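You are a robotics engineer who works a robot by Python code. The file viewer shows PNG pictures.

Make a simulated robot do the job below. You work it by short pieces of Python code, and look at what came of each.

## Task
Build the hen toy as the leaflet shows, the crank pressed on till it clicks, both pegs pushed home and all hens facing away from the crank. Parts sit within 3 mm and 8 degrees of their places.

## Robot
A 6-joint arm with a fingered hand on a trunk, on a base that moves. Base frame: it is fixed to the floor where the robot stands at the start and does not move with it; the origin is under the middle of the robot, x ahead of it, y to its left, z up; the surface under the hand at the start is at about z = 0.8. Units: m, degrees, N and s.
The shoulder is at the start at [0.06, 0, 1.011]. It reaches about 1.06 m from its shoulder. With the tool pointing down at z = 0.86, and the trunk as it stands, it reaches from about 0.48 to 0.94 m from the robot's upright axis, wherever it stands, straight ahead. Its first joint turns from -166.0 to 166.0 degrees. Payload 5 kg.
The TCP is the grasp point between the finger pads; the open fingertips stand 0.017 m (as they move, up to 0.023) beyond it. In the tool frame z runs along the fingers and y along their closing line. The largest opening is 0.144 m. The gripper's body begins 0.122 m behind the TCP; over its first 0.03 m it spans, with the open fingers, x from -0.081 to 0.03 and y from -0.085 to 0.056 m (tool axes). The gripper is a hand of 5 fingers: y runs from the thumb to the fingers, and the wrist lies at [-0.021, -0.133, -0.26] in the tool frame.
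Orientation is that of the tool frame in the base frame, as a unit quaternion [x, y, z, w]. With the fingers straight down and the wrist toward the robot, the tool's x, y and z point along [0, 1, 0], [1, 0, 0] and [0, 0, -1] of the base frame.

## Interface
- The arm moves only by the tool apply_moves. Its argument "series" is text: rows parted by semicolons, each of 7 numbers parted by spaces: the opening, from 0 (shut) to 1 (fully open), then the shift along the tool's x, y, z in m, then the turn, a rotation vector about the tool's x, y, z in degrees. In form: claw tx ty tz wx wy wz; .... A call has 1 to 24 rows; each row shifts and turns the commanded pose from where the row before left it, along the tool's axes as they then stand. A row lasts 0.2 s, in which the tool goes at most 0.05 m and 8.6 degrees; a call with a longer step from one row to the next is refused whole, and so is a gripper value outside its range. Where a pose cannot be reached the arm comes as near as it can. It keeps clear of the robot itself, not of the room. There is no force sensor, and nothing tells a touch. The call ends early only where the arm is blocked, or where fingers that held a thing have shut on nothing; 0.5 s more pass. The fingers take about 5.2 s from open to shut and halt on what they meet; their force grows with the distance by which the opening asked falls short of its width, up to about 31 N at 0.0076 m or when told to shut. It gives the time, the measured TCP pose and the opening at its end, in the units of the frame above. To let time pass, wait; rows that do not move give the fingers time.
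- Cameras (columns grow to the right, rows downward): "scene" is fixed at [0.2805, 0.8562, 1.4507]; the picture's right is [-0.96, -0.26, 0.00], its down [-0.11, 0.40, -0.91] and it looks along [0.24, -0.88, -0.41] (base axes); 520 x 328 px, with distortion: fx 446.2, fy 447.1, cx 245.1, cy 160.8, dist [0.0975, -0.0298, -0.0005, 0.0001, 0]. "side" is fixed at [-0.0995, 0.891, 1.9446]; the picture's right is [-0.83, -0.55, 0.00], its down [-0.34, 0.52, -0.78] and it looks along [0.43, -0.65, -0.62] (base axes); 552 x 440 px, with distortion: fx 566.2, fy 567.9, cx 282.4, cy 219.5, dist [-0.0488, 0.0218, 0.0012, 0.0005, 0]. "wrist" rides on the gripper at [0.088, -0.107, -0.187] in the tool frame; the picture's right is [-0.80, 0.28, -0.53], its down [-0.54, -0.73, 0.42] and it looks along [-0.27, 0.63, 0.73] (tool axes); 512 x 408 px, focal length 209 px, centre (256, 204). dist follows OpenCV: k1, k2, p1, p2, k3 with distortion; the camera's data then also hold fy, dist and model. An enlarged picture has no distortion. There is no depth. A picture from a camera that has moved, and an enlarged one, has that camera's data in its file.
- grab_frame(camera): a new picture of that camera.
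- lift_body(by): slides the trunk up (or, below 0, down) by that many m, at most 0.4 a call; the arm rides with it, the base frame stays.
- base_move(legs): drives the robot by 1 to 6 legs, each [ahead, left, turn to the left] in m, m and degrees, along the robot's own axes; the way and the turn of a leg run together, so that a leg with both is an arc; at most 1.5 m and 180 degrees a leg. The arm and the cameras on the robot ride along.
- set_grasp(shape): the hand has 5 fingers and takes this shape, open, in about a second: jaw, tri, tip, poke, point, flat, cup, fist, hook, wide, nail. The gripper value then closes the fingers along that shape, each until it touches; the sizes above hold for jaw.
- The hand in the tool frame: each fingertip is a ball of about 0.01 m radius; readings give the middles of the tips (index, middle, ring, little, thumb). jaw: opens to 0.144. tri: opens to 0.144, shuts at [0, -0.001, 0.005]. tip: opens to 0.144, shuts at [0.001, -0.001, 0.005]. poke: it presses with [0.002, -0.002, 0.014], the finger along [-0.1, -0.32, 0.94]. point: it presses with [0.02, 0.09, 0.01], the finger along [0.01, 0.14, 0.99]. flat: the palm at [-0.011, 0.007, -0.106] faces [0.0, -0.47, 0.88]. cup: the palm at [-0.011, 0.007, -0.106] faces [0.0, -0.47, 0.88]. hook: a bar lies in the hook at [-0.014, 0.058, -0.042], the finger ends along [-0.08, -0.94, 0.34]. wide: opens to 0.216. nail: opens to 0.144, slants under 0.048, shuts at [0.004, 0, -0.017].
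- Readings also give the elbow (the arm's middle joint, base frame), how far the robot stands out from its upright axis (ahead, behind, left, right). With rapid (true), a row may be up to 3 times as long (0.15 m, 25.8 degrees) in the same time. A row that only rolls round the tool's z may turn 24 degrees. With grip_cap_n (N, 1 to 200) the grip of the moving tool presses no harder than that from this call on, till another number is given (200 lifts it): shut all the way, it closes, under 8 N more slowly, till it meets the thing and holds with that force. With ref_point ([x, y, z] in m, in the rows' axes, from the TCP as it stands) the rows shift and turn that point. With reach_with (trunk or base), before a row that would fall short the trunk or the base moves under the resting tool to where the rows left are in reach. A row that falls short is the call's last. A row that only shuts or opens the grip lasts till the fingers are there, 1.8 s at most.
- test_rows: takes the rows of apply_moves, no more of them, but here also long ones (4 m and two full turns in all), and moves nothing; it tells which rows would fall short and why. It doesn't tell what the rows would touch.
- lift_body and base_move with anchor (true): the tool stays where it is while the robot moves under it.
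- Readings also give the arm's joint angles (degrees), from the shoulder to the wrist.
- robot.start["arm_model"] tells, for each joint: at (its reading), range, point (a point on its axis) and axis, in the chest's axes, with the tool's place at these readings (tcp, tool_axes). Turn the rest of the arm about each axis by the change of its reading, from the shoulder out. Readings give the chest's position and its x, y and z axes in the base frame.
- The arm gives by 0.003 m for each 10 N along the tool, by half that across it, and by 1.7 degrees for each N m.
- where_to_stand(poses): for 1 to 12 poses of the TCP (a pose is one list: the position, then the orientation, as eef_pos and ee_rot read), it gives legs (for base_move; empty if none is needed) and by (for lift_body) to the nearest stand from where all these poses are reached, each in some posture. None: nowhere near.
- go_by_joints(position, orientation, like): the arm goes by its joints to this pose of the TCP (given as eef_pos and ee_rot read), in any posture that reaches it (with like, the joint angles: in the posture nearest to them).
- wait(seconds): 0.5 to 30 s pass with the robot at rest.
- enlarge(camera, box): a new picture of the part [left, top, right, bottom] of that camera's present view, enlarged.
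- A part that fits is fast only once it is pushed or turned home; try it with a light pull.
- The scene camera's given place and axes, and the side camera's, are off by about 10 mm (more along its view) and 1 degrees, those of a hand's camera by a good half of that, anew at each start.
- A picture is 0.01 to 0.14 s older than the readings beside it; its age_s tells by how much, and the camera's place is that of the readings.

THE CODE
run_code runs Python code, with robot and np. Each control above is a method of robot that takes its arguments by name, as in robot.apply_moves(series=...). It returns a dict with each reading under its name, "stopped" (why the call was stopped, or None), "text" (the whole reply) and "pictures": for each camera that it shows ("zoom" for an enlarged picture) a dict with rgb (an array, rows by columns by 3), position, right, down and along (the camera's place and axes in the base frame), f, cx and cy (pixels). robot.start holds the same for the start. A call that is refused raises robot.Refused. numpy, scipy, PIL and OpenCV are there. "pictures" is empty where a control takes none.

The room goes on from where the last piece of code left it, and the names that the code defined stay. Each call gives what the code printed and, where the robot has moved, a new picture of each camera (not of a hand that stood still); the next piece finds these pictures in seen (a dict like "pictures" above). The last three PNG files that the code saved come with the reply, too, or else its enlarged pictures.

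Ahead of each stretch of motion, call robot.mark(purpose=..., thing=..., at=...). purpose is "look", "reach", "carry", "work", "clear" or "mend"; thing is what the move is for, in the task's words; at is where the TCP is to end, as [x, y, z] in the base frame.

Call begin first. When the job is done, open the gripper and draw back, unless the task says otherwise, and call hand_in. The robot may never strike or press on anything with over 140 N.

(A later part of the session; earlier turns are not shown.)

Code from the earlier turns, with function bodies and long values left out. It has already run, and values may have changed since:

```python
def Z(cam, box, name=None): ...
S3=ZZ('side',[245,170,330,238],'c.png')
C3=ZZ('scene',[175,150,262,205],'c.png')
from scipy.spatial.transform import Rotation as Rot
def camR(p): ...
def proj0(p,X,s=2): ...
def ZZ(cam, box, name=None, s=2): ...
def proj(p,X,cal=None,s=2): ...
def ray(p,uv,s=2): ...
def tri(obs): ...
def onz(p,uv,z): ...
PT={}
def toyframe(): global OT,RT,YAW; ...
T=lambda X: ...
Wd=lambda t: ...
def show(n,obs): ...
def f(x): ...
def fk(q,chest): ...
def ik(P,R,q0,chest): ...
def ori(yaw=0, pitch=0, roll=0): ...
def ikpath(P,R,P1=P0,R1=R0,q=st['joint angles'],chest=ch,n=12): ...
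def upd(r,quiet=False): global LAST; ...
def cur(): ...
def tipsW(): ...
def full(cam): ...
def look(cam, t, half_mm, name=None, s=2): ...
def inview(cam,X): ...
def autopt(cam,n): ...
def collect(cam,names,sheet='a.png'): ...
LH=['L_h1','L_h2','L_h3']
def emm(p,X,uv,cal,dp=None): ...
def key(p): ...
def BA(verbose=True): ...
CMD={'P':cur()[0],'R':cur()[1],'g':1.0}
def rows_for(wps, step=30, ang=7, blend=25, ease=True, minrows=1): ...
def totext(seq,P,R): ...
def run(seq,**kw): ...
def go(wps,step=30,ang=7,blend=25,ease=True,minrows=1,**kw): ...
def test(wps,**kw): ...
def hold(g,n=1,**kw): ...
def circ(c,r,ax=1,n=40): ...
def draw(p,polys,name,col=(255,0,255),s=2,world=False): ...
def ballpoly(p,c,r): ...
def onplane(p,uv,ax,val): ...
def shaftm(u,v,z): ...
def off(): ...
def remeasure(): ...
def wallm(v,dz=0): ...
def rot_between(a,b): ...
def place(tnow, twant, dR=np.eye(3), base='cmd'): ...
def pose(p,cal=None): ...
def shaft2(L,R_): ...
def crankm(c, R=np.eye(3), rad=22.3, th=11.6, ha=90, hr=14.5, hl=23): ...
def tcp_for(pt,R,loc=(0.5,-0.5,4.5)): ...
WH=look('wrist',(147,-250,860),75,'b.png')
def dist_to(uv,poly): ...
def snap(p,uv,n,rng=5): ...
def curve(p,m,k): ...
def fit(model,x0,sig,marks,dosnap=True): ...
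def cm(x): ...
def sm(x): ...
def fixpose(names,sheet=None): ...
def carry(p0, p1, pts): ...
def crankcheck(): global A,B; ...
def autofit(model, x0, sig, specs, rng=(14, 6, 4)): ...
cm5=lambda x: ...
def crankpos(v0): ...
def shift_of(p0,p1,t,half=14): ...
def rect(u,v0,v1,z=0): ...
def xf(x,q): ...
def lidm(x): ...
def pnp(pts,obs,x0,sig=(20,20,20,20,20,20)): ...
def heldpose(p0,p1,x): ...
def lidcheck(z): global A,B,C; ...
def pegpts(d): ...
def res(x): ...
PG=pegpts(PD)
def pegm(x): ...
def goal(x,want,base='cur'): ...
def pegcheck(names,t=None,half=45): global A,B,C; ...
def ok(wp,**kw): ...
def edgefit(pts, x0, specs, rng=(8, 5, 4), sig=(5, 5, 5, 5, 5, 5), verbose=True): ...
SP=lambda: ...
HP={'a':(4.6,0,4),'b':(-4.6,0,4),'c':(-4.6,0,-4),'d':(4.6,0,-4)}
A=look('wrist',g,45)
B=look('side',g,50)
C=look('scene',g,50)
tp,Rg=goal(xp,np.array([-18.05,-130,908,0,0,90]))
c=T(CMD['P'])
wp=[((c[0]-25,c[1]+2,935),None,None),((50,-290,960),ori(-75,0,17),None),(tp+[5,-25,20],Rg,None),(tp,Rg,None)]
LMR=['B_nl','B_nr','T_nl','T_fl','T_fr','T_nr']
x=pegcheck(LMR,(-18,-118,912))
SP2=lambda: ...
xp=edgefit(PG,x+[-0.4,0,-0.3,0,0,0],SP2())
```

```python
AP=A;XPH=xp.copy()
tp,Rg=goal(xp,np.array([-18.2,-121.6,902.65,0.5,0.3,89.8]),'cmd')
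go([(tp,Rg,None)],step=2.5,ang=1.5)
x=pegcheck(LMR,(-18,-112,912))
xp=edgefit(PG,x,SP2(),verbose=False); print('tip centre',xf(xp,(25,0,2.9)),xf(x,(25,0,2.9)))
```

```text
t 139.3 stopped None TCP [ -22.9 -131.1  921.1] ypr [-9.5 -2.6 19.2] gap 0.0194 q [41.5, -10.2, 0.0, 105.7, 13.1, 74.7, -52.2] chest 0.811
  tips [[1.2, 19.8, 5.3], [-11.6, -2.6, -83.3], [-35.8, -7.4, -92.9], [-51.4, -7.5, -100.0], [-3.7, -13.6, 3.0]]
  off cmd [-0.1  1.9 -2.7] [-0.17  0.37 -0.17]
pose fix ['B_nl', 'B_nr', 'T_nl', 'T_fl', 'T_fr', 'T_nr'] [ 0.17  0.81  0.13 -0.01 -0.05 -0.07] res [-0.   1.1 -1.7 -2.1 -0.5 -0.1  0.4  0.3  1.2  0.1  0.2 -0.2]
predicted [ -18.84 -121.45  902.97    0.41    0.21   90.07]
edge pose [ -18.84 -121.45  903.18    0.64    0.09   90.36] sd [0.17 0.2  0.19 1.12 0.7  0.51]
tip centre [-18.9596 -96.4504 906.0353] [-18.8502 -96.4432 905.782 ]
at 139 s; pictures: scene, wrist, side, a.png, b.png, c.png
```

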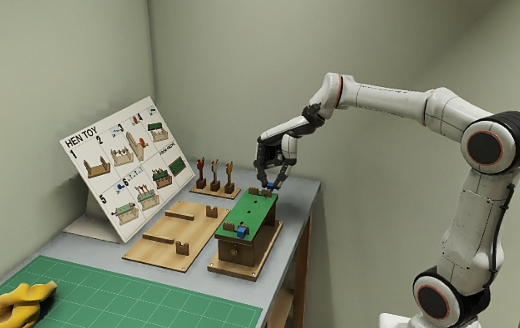

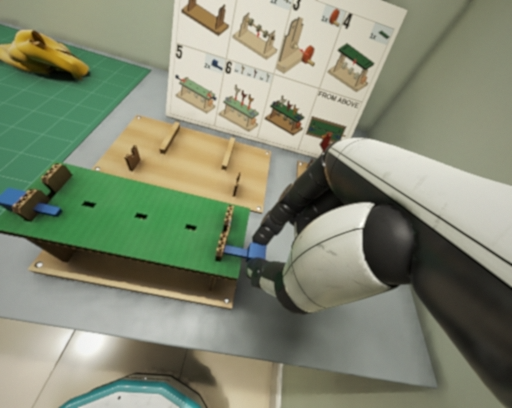

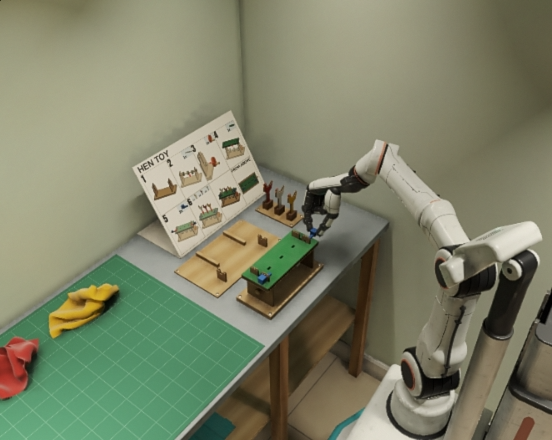

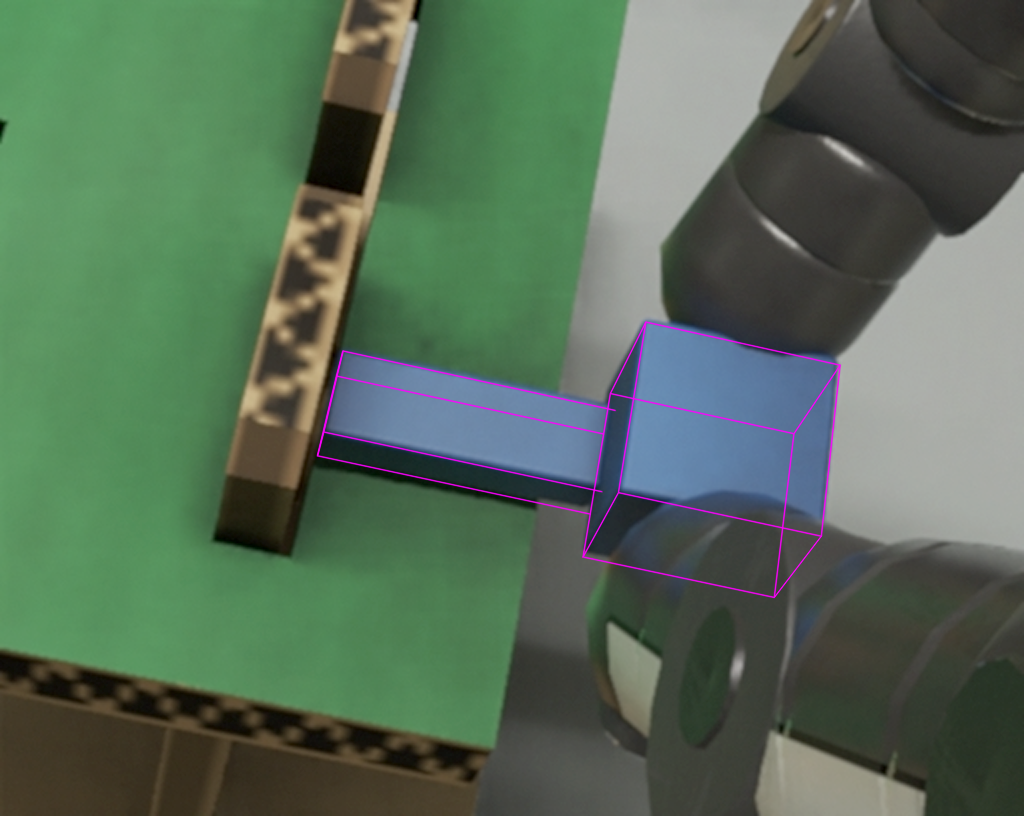

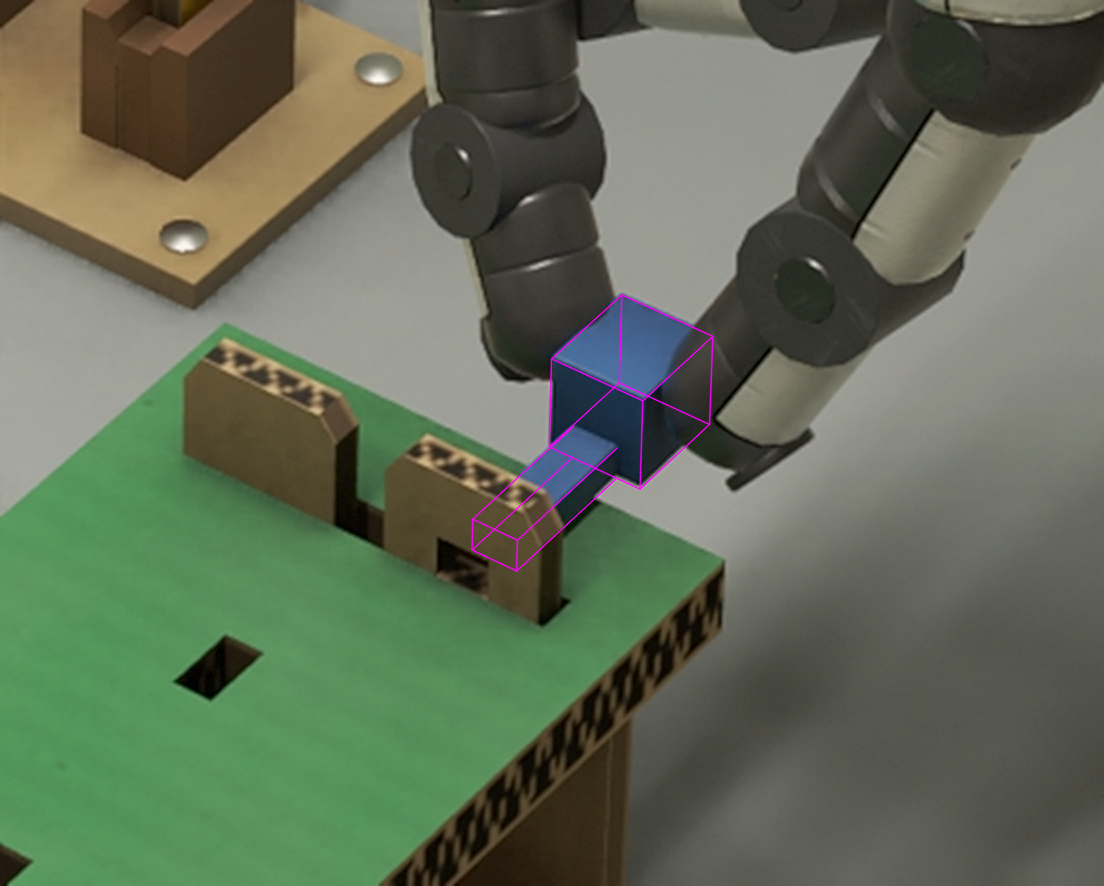

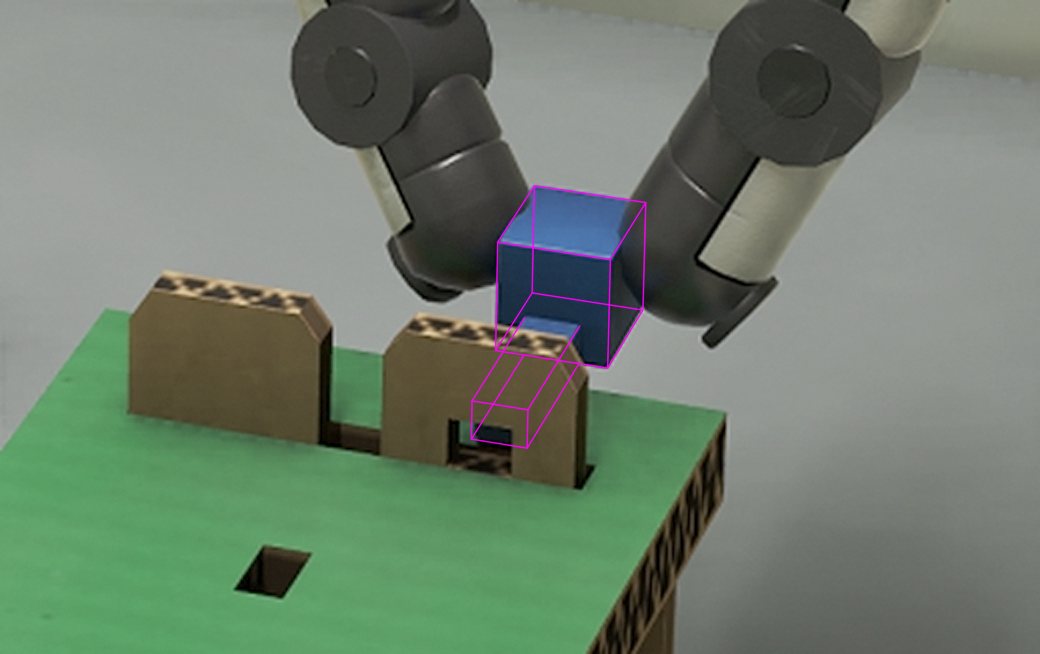

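```python
c=T(CMD['P'])
robot.mark(purpose='work',thing='second peg',at=Wd(c+[0.6,28,-0.45]).tolist())
run([(Wd(c+[0.6,d,-0.45]),CMD['R'],0) for d in (0,0.5,2,4,6.5)])
x=pegcheck(LMR,(-18,-106,912))
xp=edgefit(PG,x,[(A,[('m','l',.1,.6),('n','r',.1,.6),'dc','dD',('b','a',.1,.7),('c','b',.05,.3)]),(B,['dc','ab',('c','C',.4,.8)]),(C,['dc','ab'])],verbose=False); print('tip centre',xf(xp,(25,0,2.9)))
```

```text
t 140.6 stopped None TCP [ -21.8 -125.8  921.1] ypr [-9.4 -2.6 19.1] gap 0.0194 q [40.6, -10.7, 0.0, 106.2, 13.0, 74.0, -51.2] chest 0.811
  tips [[1.2, 19.8, 5.3], [-11.6, -2.6, -83.3], [-35.8, -7.4, -92.9], [-51.4, -7.5, -100.0], [-3.7, -13.6, 3.0]]
  off cmd [ 0.3  0.7 -2.2] [-0.09  0.3  -0.23]
pose fix ['B_nl', 'T_nl', 'T_fl', 'T_fr', 'T_nr'] [ 2.    0.83 -0.34  0.1   0.02 -0.05] res [ 0.1 -0.  -0.4 -0.2  0.5  0.3  0.1  0.3 -0.6 -0.7]
predicted [ -17.56 -115.02  902.74    0.4     0.24   90.12]
edge pose [ -17.78 -115.08  902.93    2.61    0.25   89.32] sd [0.34 0.33 0.31 1.73 1.04 0.89]
tip centre [-17.3555 -90.0703 905.7141]
at 141 s; pictures: scene, wrist, side, a.png, b.png, c.png
```

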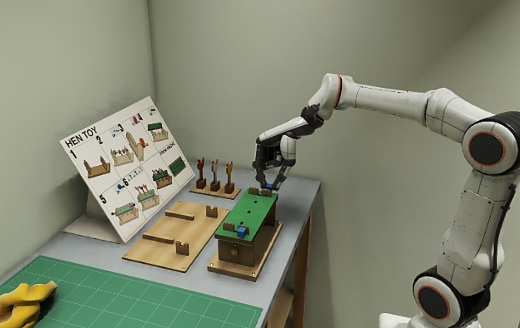

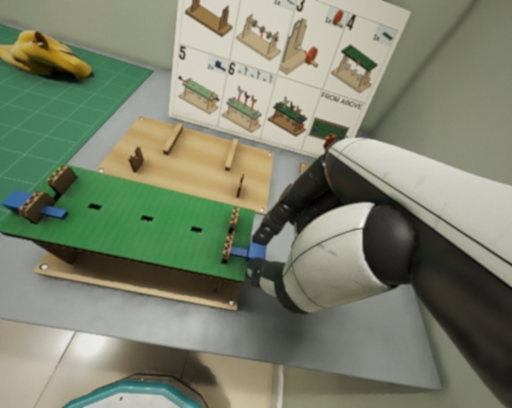

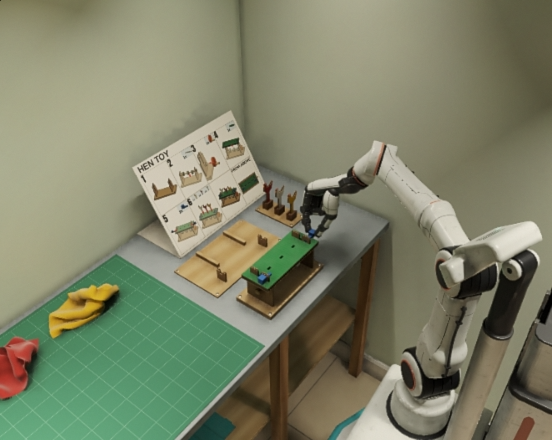

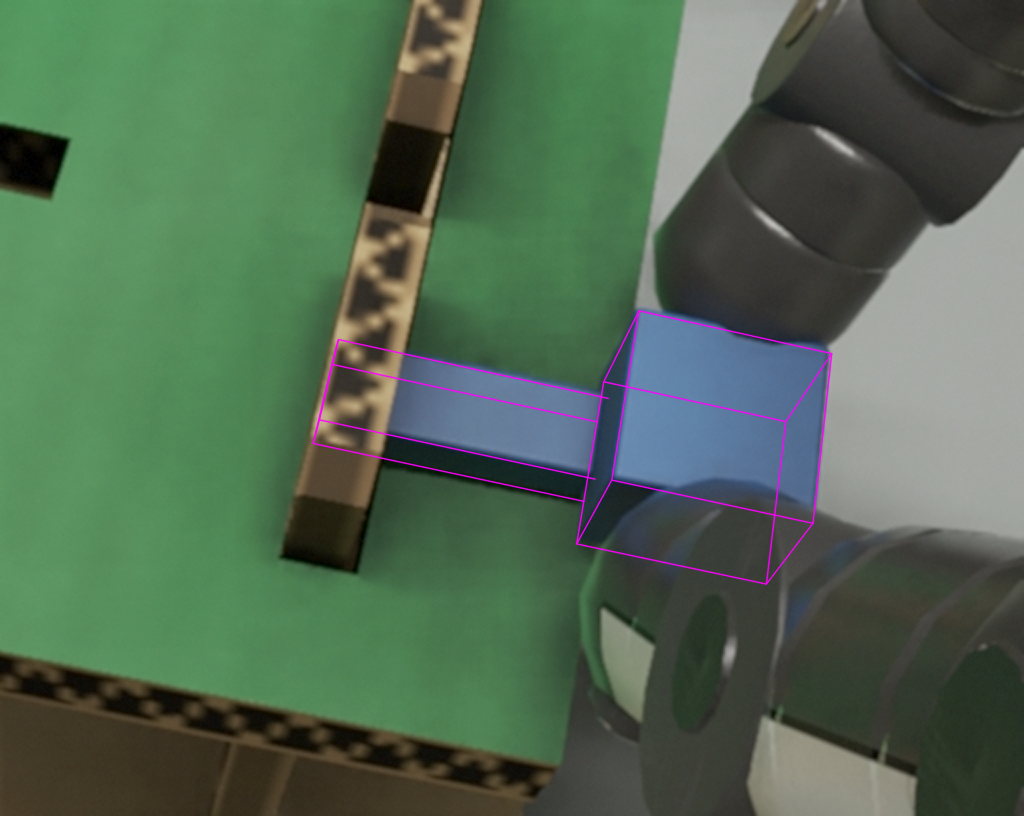

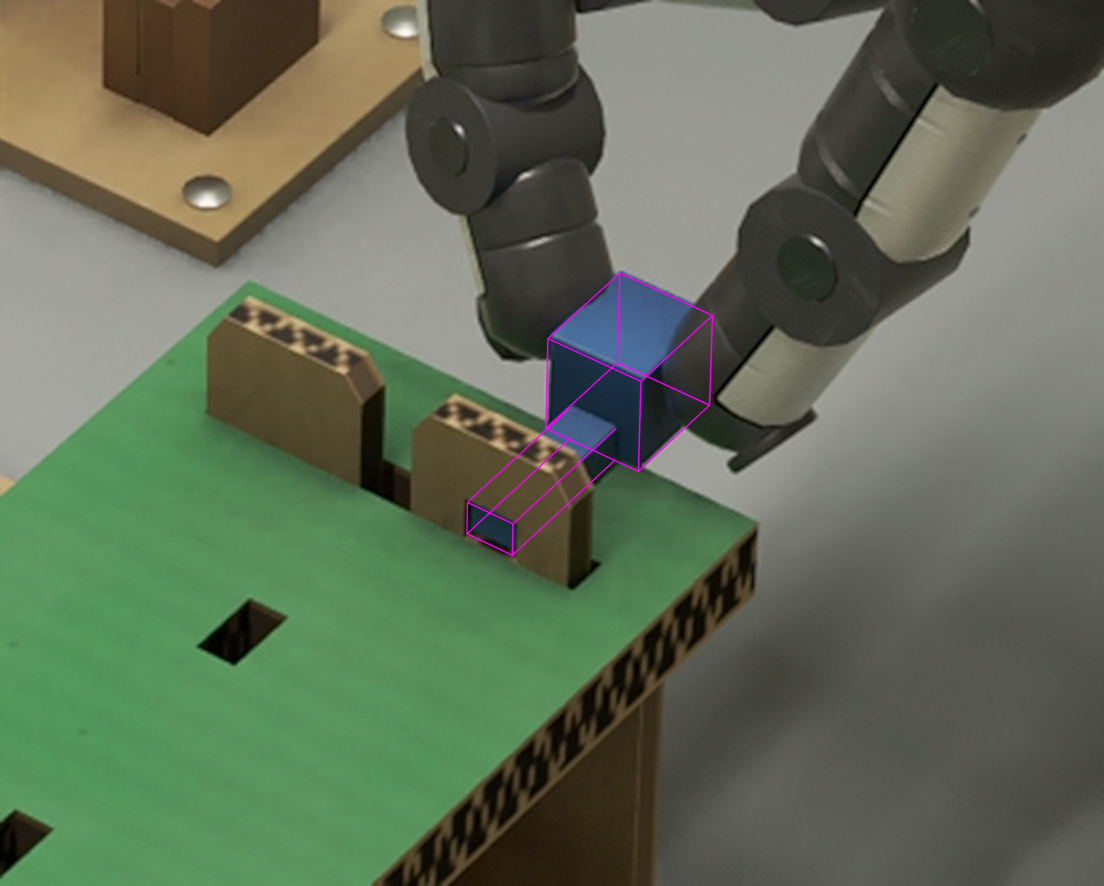

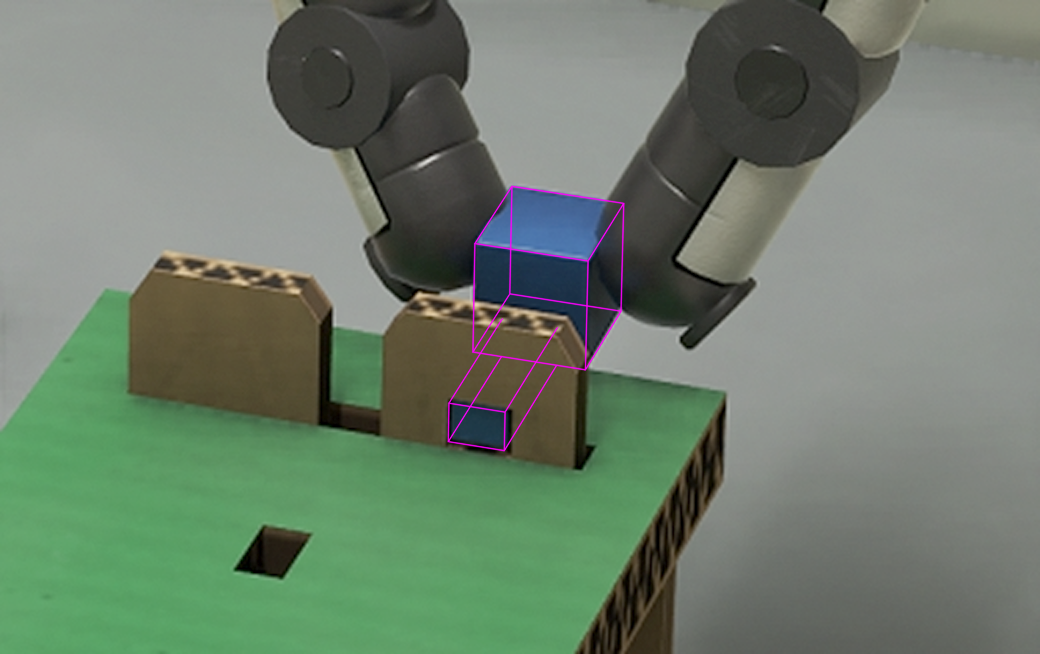

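```python
c=T(CMD['P'])
go([(c+[-0.5,22.2,-0.3],None,None)],step=2.6)
x=pegcheck(LMR,(-18,-96,912))
SP3=lambda:[(A,[('m','l',.5,.9),('n','r',.5,.9),'lr',('b','a',.1,.7),('c','b',.05,.3)]),(B,['ab','lr',('m','l',.4,.9),('n','r',.4,.9),'LR']),(C,['ab','lr',('m','l',.4,.9),('n','r',.4,.9),'LR'])]
xp=edgefit(PG,[-18.1,-95,902.3,0,0,90],SP3(),rng=(12,6,4)); 
```

```text
t 143.0 stopped None TCP [ -23.2 -103.7  920.9] ypr [-9.5 -2.6 19.1] gap 0.0194 q [38.0, -12.9, 0.0, 108.2, 12.5, 72.4, -48.0] chest 0.8109
  tips [[1.2, 19.8, 5.3], [-11.6, -2.6, -83.3], [-35.8, -7.4, -92.9], [-51.4, -7.5, -100.0], [-4.8, -12.9, 3.3]]
  off cmd [-0.6  0.7 -2.1] [-0.1   0.28 -0.16]
pose fix ['B_nl', 'B_nr', 'T_nl', 'T_fl', 'T_fr'] [-0.06  0.34 -0.26 -0.01 -0.06 -0.02] res [ 0.2  1.4 -1.5 -1.1 -0.3 -0.2  0.1  0.1  1.2  0.1]
predicted [-18.66 -93.52 903.21   0.42   0.31  89.98]
edge pose [-18.   -95.55 902.52  -0.07   0.25  90.31] sd [0.32 0.15 0.14 1.38 0.29 0.73]
{'wr:ml': 0.3, 'wr:nr': 0.2, 'wr:lr': 0.1, 'wr:ba': 0.9, 'wr:cb': 0.0, 'si:ab': 1.0, 'si:lr': 0.9, 'si:ml': -0.1, 'si:nr': 1.0, 'si:LR': 0.2, 'sc:ab': -0.1, 'sc:lr': 0.2, 'sc:ml': -1.0, 'sc:nr': -0.3, 'sc:LR': -2.3}
at 143 s; pictures: scene, wrist, side, a.png, b.png, c.png
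```

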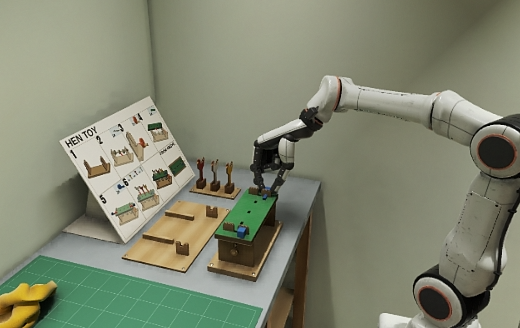

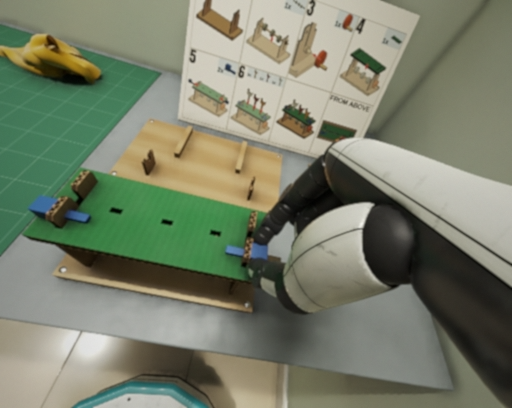

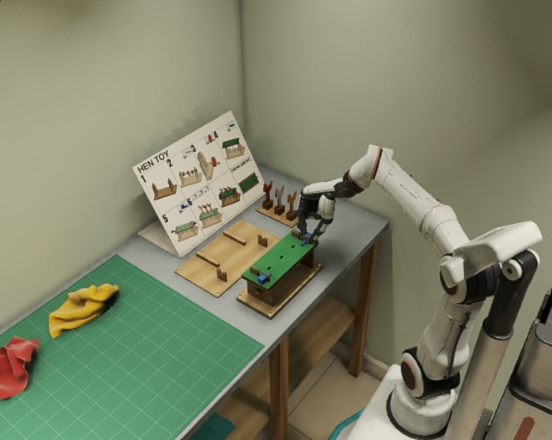

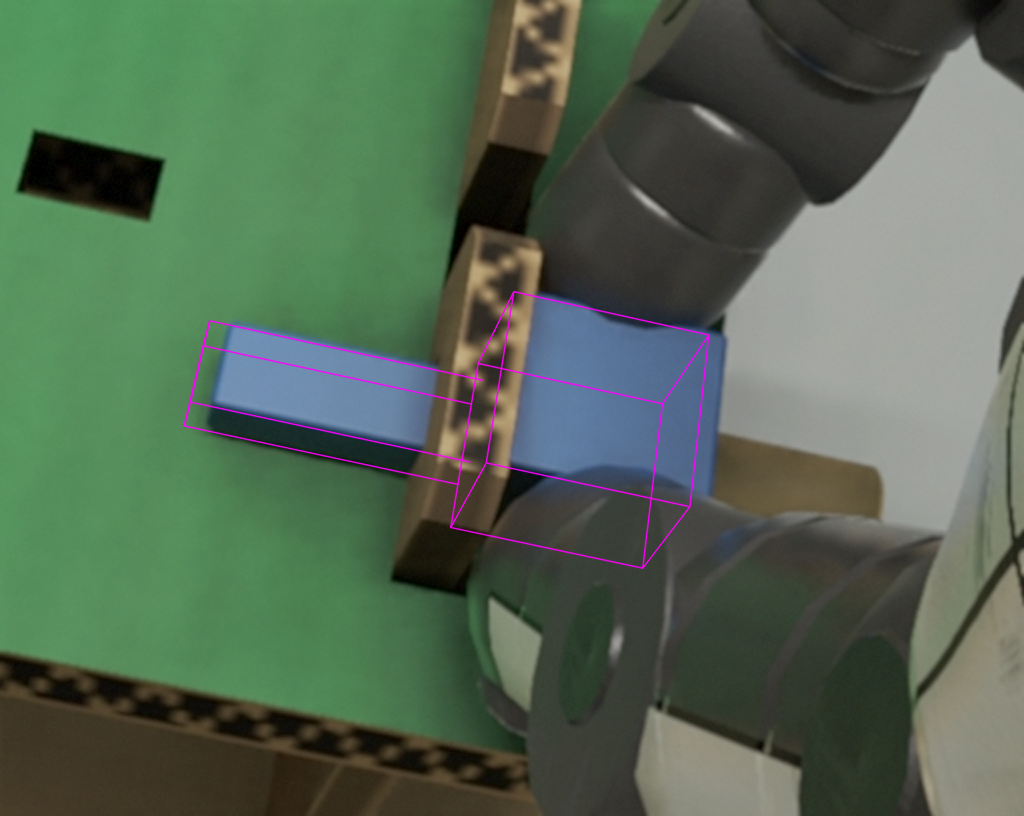

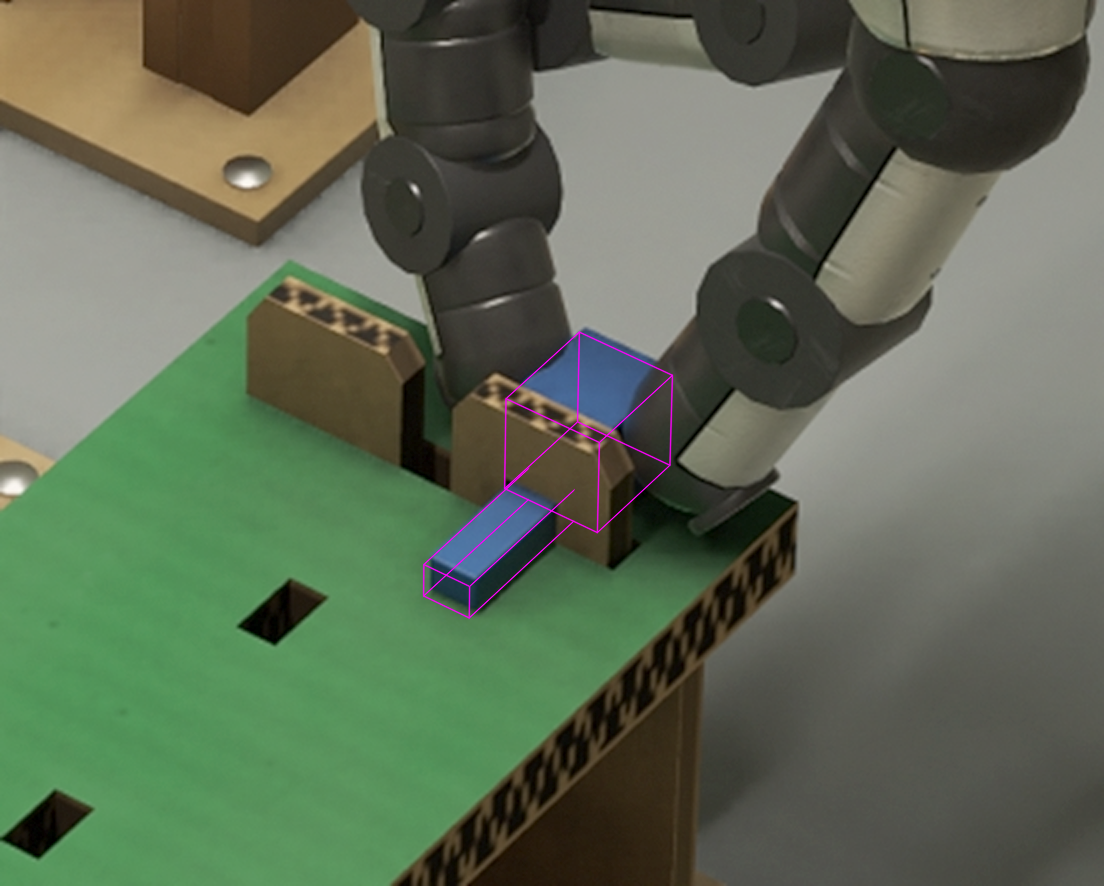

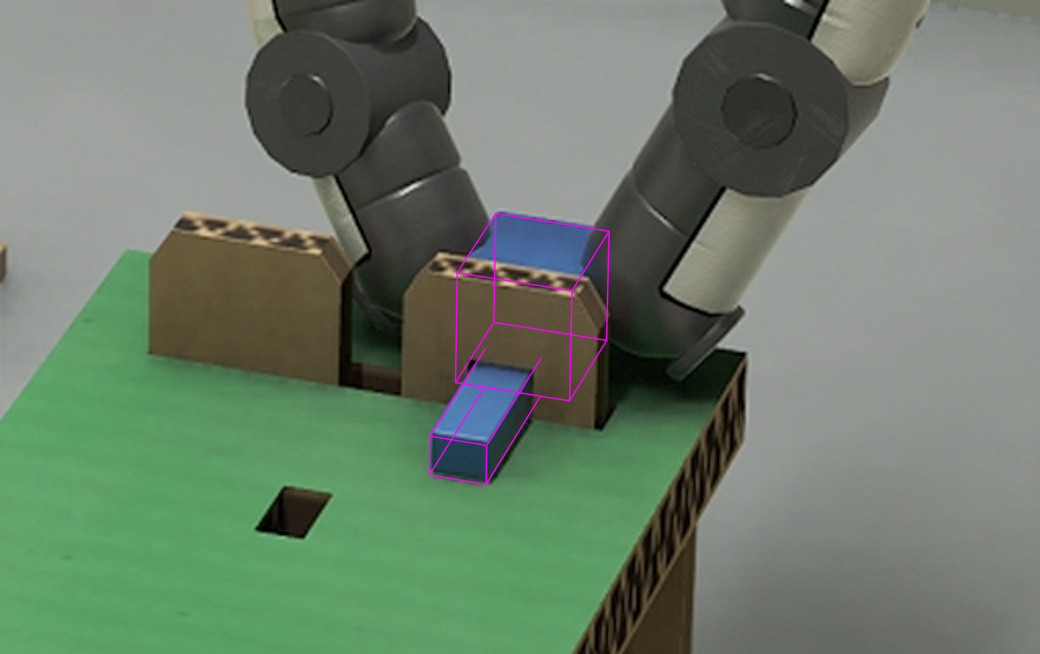

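```python
c=T(CMD['P'])
go([(c+[0,1.0,-0.4],None,None)],step=0.6)
robot.mark(purpose='clear',thing='second peg',at=Wd(c+[5,-20,45]).tolist())
hold(0.24)
x=pegcheck(LMR,(-18,-96,912))
xp=edgefit(PG,[-18.1,-95,901.9,0,0,90],SP3(),rng=(12,6,4)); draw(A,pegm(xp),'a.png')
# lid holes
for i,v in enumerate((54,0,-54)): PT['L_h%d'%(i+1)]=Wd((-0.4,v-0.8,901.6))
oo=[collect(c_,LH,None) for c_ in ('wrist','side','scene')]
for n in LH: PT[n]=show(n,[o[n] for o in oo if n in o])
for n,a,b,c_ in [('red eye',(268,207),(293,139),None),('white eye',(424,276),(465,165),(826,140)),('yel eye',(584,348),(640,192),(808,211))]:
    show(n,[(S3,a),(C3,b)]+([(WH,c_)] if c_ else []))
prof=[(322,410),(565,350),(637,204),(858,153),(858,238),(724,303),(733,428),(815,521),(630,515),(574,443),(340,501)]
print(np.round([onplane(WH,uv,0,144.0)[1:] for uv in prof],1))
B=look('side',(195,-250,865),70,'b.png');C=look('scene',(195,-250,865),90,'c.png')
```

```text
t 143.6 stopped None TCP [ -23.4 -103.2  920.7] ypr [-9.6 -2.6 19. ] gap 0.0196 q [37.9, -13.0, 0.0, 108.3, 12.5, 72.4, -47.9] chest 0.811
  tips [[1.2, 19.8, 5.3], [-11.6, -2.6, -83.3], [-35.8, -7.4, -92.9], [-51.4, -7.5, -100.0], [-4.5, -11.3, 2.2]]
  off cmd [-0.7  0.2 -1.9] [-0.13  0.14 -0.07]
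t 145.1 stopped None TCP [ -22.9 -100.6  920.3] ypr [-9.6 -2.5 19.1] gap 0.0434 q [37.9, -13.1, 0.0, 108.4, 12.6, 72.4, -47.9] chest 0.811
  tips [[0.1, 36.2, 6.2], [-12.6, -6.2, -69.4], [-35.2, -9.9, -81.9], [-51.6, -11.2, -89.2], [-0.3, -28.2, 4.0]]
  off cmd [-0.3  2.8 -2.3] [-0.27  0.32 -0.1 ]
pose fix ['B_nl', 'T_nl', 'T_fl', 'T_fr'] [ 0.93  0.08 -0.07  0.13 -0.09 -0.02] res [ 0.4 -0.  -0.5 -0.6  0.1  0.2 -0.1  0.2]
predicted [-18.86 -91.85 903.74   0.25   0.25  90.07]
edge pose [-18.28 -95.72 902.25  -0.5    0.1   90.1 ] sd [0.31 0.14 0.14 1.4  0.31 0.68]
{'wr:ml': 0.3, 'wr:nr': 0.1, 'wr:lr': -0.2, 'wr:ba': -0.1, 'wr:cb': 0.0, 'si:ab': -0.0, 'si:lr': 1.0, 'si:ml': 0.2, 'si:nr': 0.9, 'si:LR': -0.8, 'sc:ab': 0.2, 'sc:lr': 0.5, 'sc:ml': -0.9, 'sc:nr': -0.4, 'sc:LR': -3.0}
wrist L_h1 err mm 0.71 area 84
wrist L_h2 err mm 0.36 area 81
wrist L_h3 err mm 0.08 area 79
side L_h1 err mm 0.43 area 58
side L_h2 err mm 0.51 area 57
side L_h3 err mm 0.6 area 56
scene L_h2 err mm 0.49 area 44
scene L_h3 err mm 0.52 area 43
L_h1 [ -0.7  53.4 902.5] [0.0, 0.0]
L_h2 [ -0.7  -0.7 902.3] [1.3, 0.8, 0.9]
L_h3 [ -0.7 -54.8 902.2] [1.3, 0.9, 0.9]
red eye [ 240.  -236.8  901.6] [0.0, 0.0]
white eye [ 191.4 -235.9  902.1] [0.9, 0.2, 1.1]
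yel eye [ 143.5 -236.1  901.8] [0.2, 0.1, 0.3]
[[-243.2  832.9]
 [-243.9  869.3]
 [-230.2  880.7]
 [-231.7  907.8]
 [-240.4  907.7]
 [-243.4  890.9]
 [-258.3  891.1]
 [-272.4  901.6]
 [-266.3  875.8]
 [-255.4  869. ]
 [-255.4  832.6]]
at 146 s; pictures: scene, wrist, side, a.png, b.png, c.png
```

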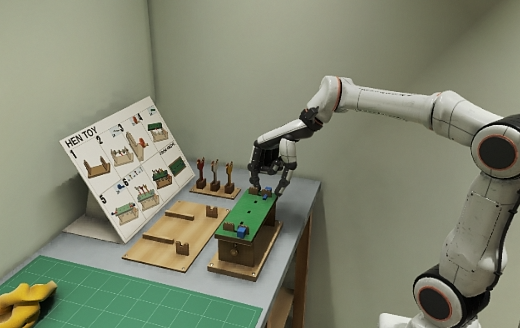

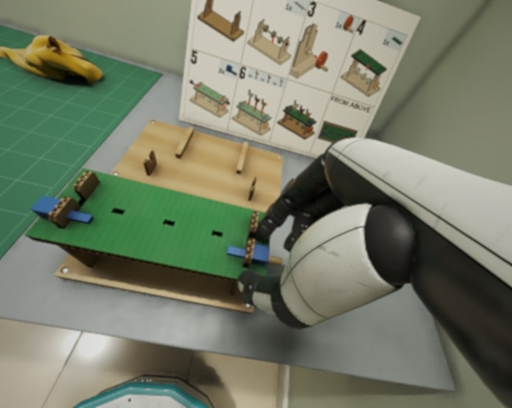

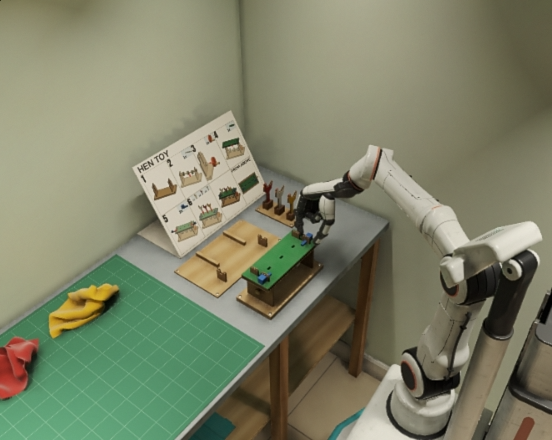

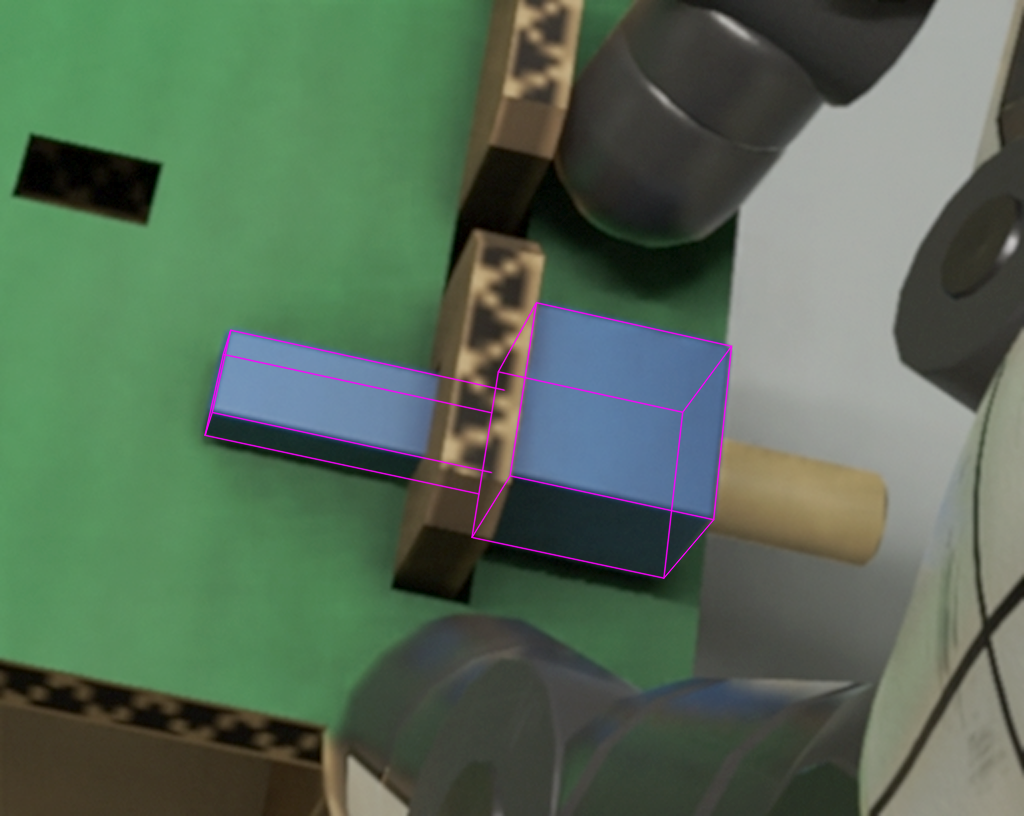

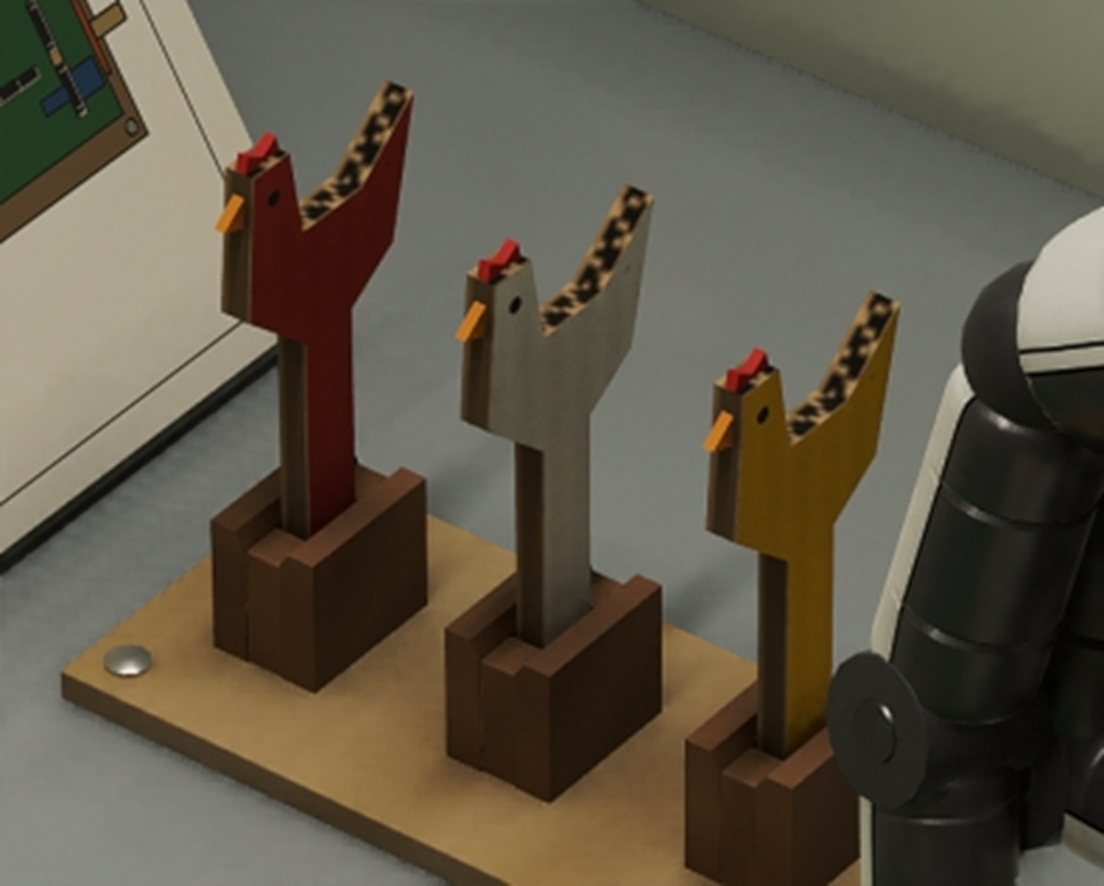

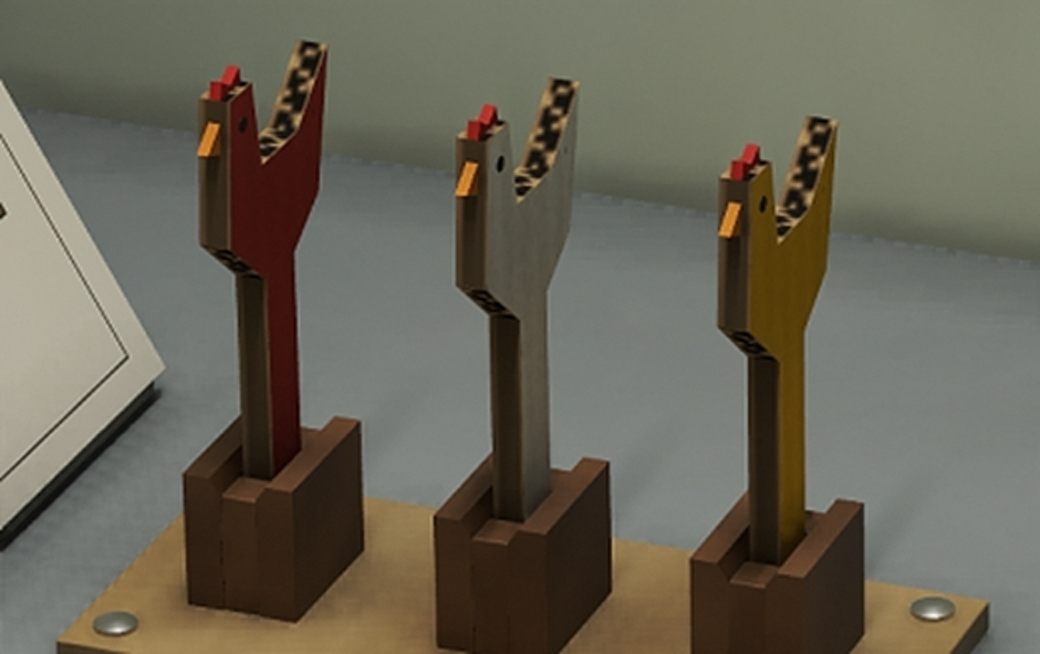

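```python
for uv in [(31,134),(162,164),(147,225),(12,196)]: print('hole3',np.round(onplane(A,uv,2,902.2),2))
for n,ob in [('y breast near',[(B,(736,540)),(C,(748,333)),(WH,(637,204))]),('y breast far',[(B,(706,527)),(C,(718,328))]),('y stem top front near',[(B,(787,562)),(C,(778,361)),(WH,(565,350))]),('y stem top rear',[(B,(834,524)),(C,(806,328)),(WH,(574,443))]),('y belly',[(B,(878,452)),(C,(828,270)),(WH,(630,515))]),('y tail near',[(B,(901,303)),(C,(838,120)),(WH,(815,521))]),('y tail far',[(B,(872,290)),(C,(808,115))]),('y neck',[(B,(792,446)),(C,(779,243)),(WH,(724,303))]),
 ('w breast near',[(B,(489,430)),(C,(485,290))]),('w breast far',[(B,(461,418)),(C,(456,286))]),('w tail near',[(B,(654,197)),(C,(579,81))]),('w stem top front',[(B,(542,452)),(C,(519,319))]),
 ('r breast near',[(B,(249,323)),(C,(227,249))]),('r breast far',[(B,(222,311)),(C,(199,244))]),('r tail near',[(B,(415,92)),(C,(327,44))]),('r stem top front',[(B,(305,344)),(C,(264,277))])]: show(n,ob)
HEN={'yellow':(146.6,-249.2,-54.8),'white':(194.6,-249.2,53.4),'red':(242.8,-249.2,-0.7)}
RH=ori(0,5,0); LOC=(0,-0.3,4.8)
c=T(CMD['P'])
test([(c+[10,-18,45],ori(-5,0,12),None),((100,-220,965),RH,None),((146,-249,940),RH,None),((146,-249,888),RH,None),((146,-249,950),RH,None),((90,-180,1020),RH,None),((0,-55,1015),RH,None),((0,-55,945),RH,None)],step=40)
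test([(c+[10,-18,45],ori(-5,0,12),None),((30,-90,1020),RH,None),((0,0,1015),RH,None),((0,0,945),RH,None),((0,54,1010),RH,None),((0,54,945),RH,None)],step=30)
H5=look('wrist',(-18,-95,915),15,'a.png')
```

```text
hole3 [  2.7  -48.58 902.2 ]
hole3 [  2.69 -61.06 902.2 ]
hole3 [ -3.71 -61.11 902.2 ]
hole3 [ -3.84 -48.5  902.2 ]
y breast near [ 144.4 -230.3  880.6] [2.4, 2.5, 1.0]
y breast far [ 150.3 -231.   880.1] [2.4, 2.2]
y stem top front near [ 144.1 -243.7  869. ] [1.4, 1.1, 2.8]
y stem top rear [ 143.5 -255.3  869.4] [0.8, 2.4, 2.4]
y belly [ 143.5 -266.5  876.1] [3.5, 1.1, 2.7]
y tail near [ 143.7 -272.5  901.8] [1.4, 0.5, 2.0]
y tail far [ 149.3 -272.8  901.9] [0.3, 0.3]
y neck [ 143.6 -243.6  891.2] [2.4, 0.2, 2.9]
w breast near [ 192.9 -230.9  880.2] [0.7, 0.7]
w breast far [ 198.2 -230.7  880.3] [1.1, 1.0]
w tail near [ 191.8 -272.5  902. ] [0.8, 0.7]
w stem top front [ 191.7 -242.9  869.4] [0.0, 0.0]
r breast near [ 241.  -230.8  880.3] [0.5, 0.4]
r breast far [ 246.1 -230.3  880.7] [0.3, 0.3]
r tail near [ 240.1 -273.2  901.7] [0.6, 0.5]
r stem top front [ 239.9 -243.3  869.4] [1.4, 1.3]
rows 20 q end [ 21. -20.   0. 110.  -0.  58. -39.] max dq [3. 6. 0. 6. 3. 5. 4.] min|q5| 58.0 wrist min v,z [-270. 1152.]
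every row is in reach
fingertips at the last pose, as now bent (base frame): [[0.554, -0.108, 0.94], [0.509, -0.117, 1.009], [0.503, -0.14, 1.019], [0.499, -0.157, 1.029], [0.494, -0.104, 0.936]]
rows 17 q end [  2. -22.   0. 112. -17.  56. -12.] max dq [4. 2. 0. 5. 4. 4. 5.] min|q5| 56.0 wrist min v,z [-185. 1184.]
every row is in reach
fingertips at the last pose, as now bent (base frame): [[0.561, 0.001, 0.94], [0.516, -0.008, 1.009], [0.51, -0.031, 1.02], [0.506, -0.048, 1.029], [0.501, 0.005, 0.937]]
at 146 s; pictures: scene, wrist, side, a.png
```

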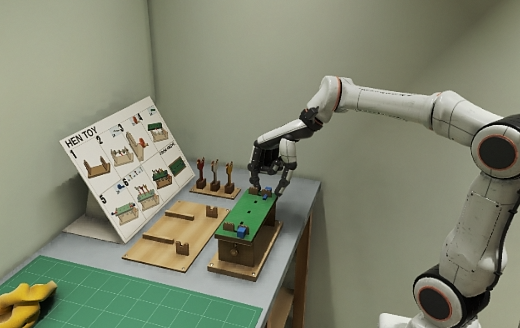

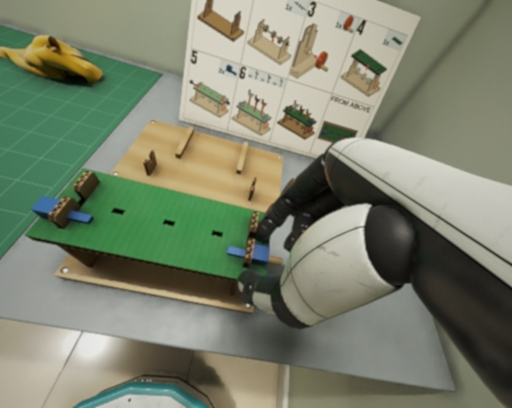

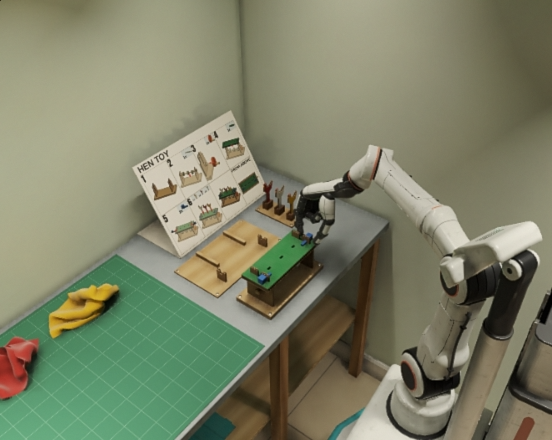

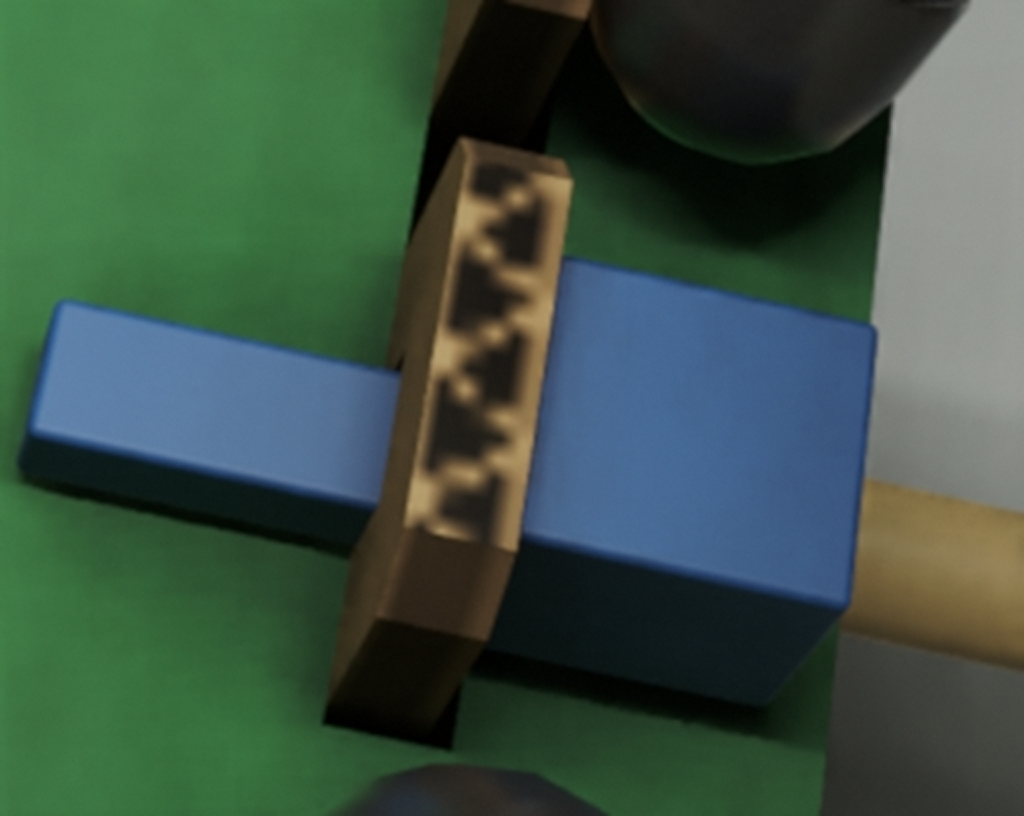

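```python
c=T(CMD['P'])
go([(c+[3,-12,25],None,0.35),(c+[15,-25,50],ori(-5,0,12),0.45)],step=12)
upd(robot.set_grasp(shape='tri')); CMD['g']=1.0
def over_hen(name,pre=[],step=9,**kw):
    u,v,_=HEN[name]; g=np.array([u,v+0.3,884.0])
    robot.mark(purpose='reach',thing=name+' hen',at=Wd(tcp_for(g,RH,LOC)).tolist())
    wp=pre+[(tcp_for(g+[-12,6,72],RH,LOC),RH,0.13),(tcp_for(g+[-1,0,45],RH,LOC),RH,0.13)]
    if ok(wp,step=step,blend=25): go(wp,step=step,blend=25,**kw)
    return g
g=over_hen('yellow',grip_cap_n=12)
fixpose(['H_nl','T_nr','T_fr','H_fl'])
A=look('wrist',g+[10,0,10],70);B=look('side',g+[20,0,30],70);C=look('scene',g+[20,0,30],80)
t=tipsW(); print(T(t))
for p,n in ((A,'a.png'),(B,'b.png'),(C,'c.png')): draw(p,[ballpoly(p,t[0],9.3),ballpoly(p,t[1],9.3),ballpoly(p,t[4],10.7)],n)
```

```text
t 147.6 stopped None TCP [  -8.2 -125.2  969.1] ypr [-5.  -0.2 12.4] gap 0.0642 q [37.4, -10.0, 0.0, 98.1, 7.2, 77.3, -52.5] chest 0.811
  tips [[-0.2, 40.8, 5.3], [-13.2, -5.3, -66.2], [-34.9, -9.5, -77.9], [-51.5, -12.2, -87.6], [0.1, -44.0, 4.0]]
  off cmd [-0.6  3.2 -3.5] [0.2  0.44 0.04]
t 148.5 stopped None TCP [  -8.3 -125.5  968.8] ypr [-4.9  0.1 12.1] gap 0.136 q [37.3, -10.3, 0.0, 98.3, 7.2, 76.8, -52.4] chest 0.811
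  tips [[12.5, 80.6, 5.1], [-11.6, 76.8, 6.6], [-34.9, -9.5, -77.9], [-51.5, -12.2, -87.6], [0.3, -81.7, 2.9]]
every row is in reach
t 155.4 stopped None TCP [ 140.3 -245.2  939.2] ypr [-0.1  5.3  0.5] gap 0.0192 q [36.4, 14.6, 0.0, 74.8, 8.3, 65.8, -58.5] chest 0.811
  tips [[12.0, 19.1, 4.9], [-11.6, 19.0, 5.0], [-34.9, -9.5, -77.9], [-50.7, -11.9, -88.3], [0.1, -20.9, 2.8]]
  off cmd [-1.7  1.8 -3.2] [-0.34  0.49  0.13]
t 156.2 stopped None TCP [ 146.7 -247.2  930.7] ypr [0.  5.3 0.5] gap 0.0192 q [36.3, 15.2, 0.0, 75.2, 8.9, 64.7, -58.6] chest 0.811
  tips [[12.0, 19.1, 4.9], [-11.6, 19.0, 5.0], [-34.9, -9.5, -77.9], [-50.7, -11.9, -88.3], [0.1, -20.9, 2.8]]
  off cmd [ 1.2  1.7 -3.1] [-0.34  0.5  -0.04]
pose fix ['H_nl', 'T_nr', 'T_fr', 'H_fl'] [ 0.36  0.26 -0.15  0.04 -0.12 -0.08] res [-1.1 -0.3  0.   0.2  1.   0.6 -0.  -0.7]
[[ 166.1586 -235.1695  927.7006]
 [ 166.1015 -258.7678  927.3899]
 [ 130.0476 -282.8008 1007.0773]
 [ 126.713  -298.6916 1017.0735]
 [ 126.1534 -247.1113  925.9691]]
at 156 s; pictures: scene, wrist, side, a.png, b.png, c.png
```

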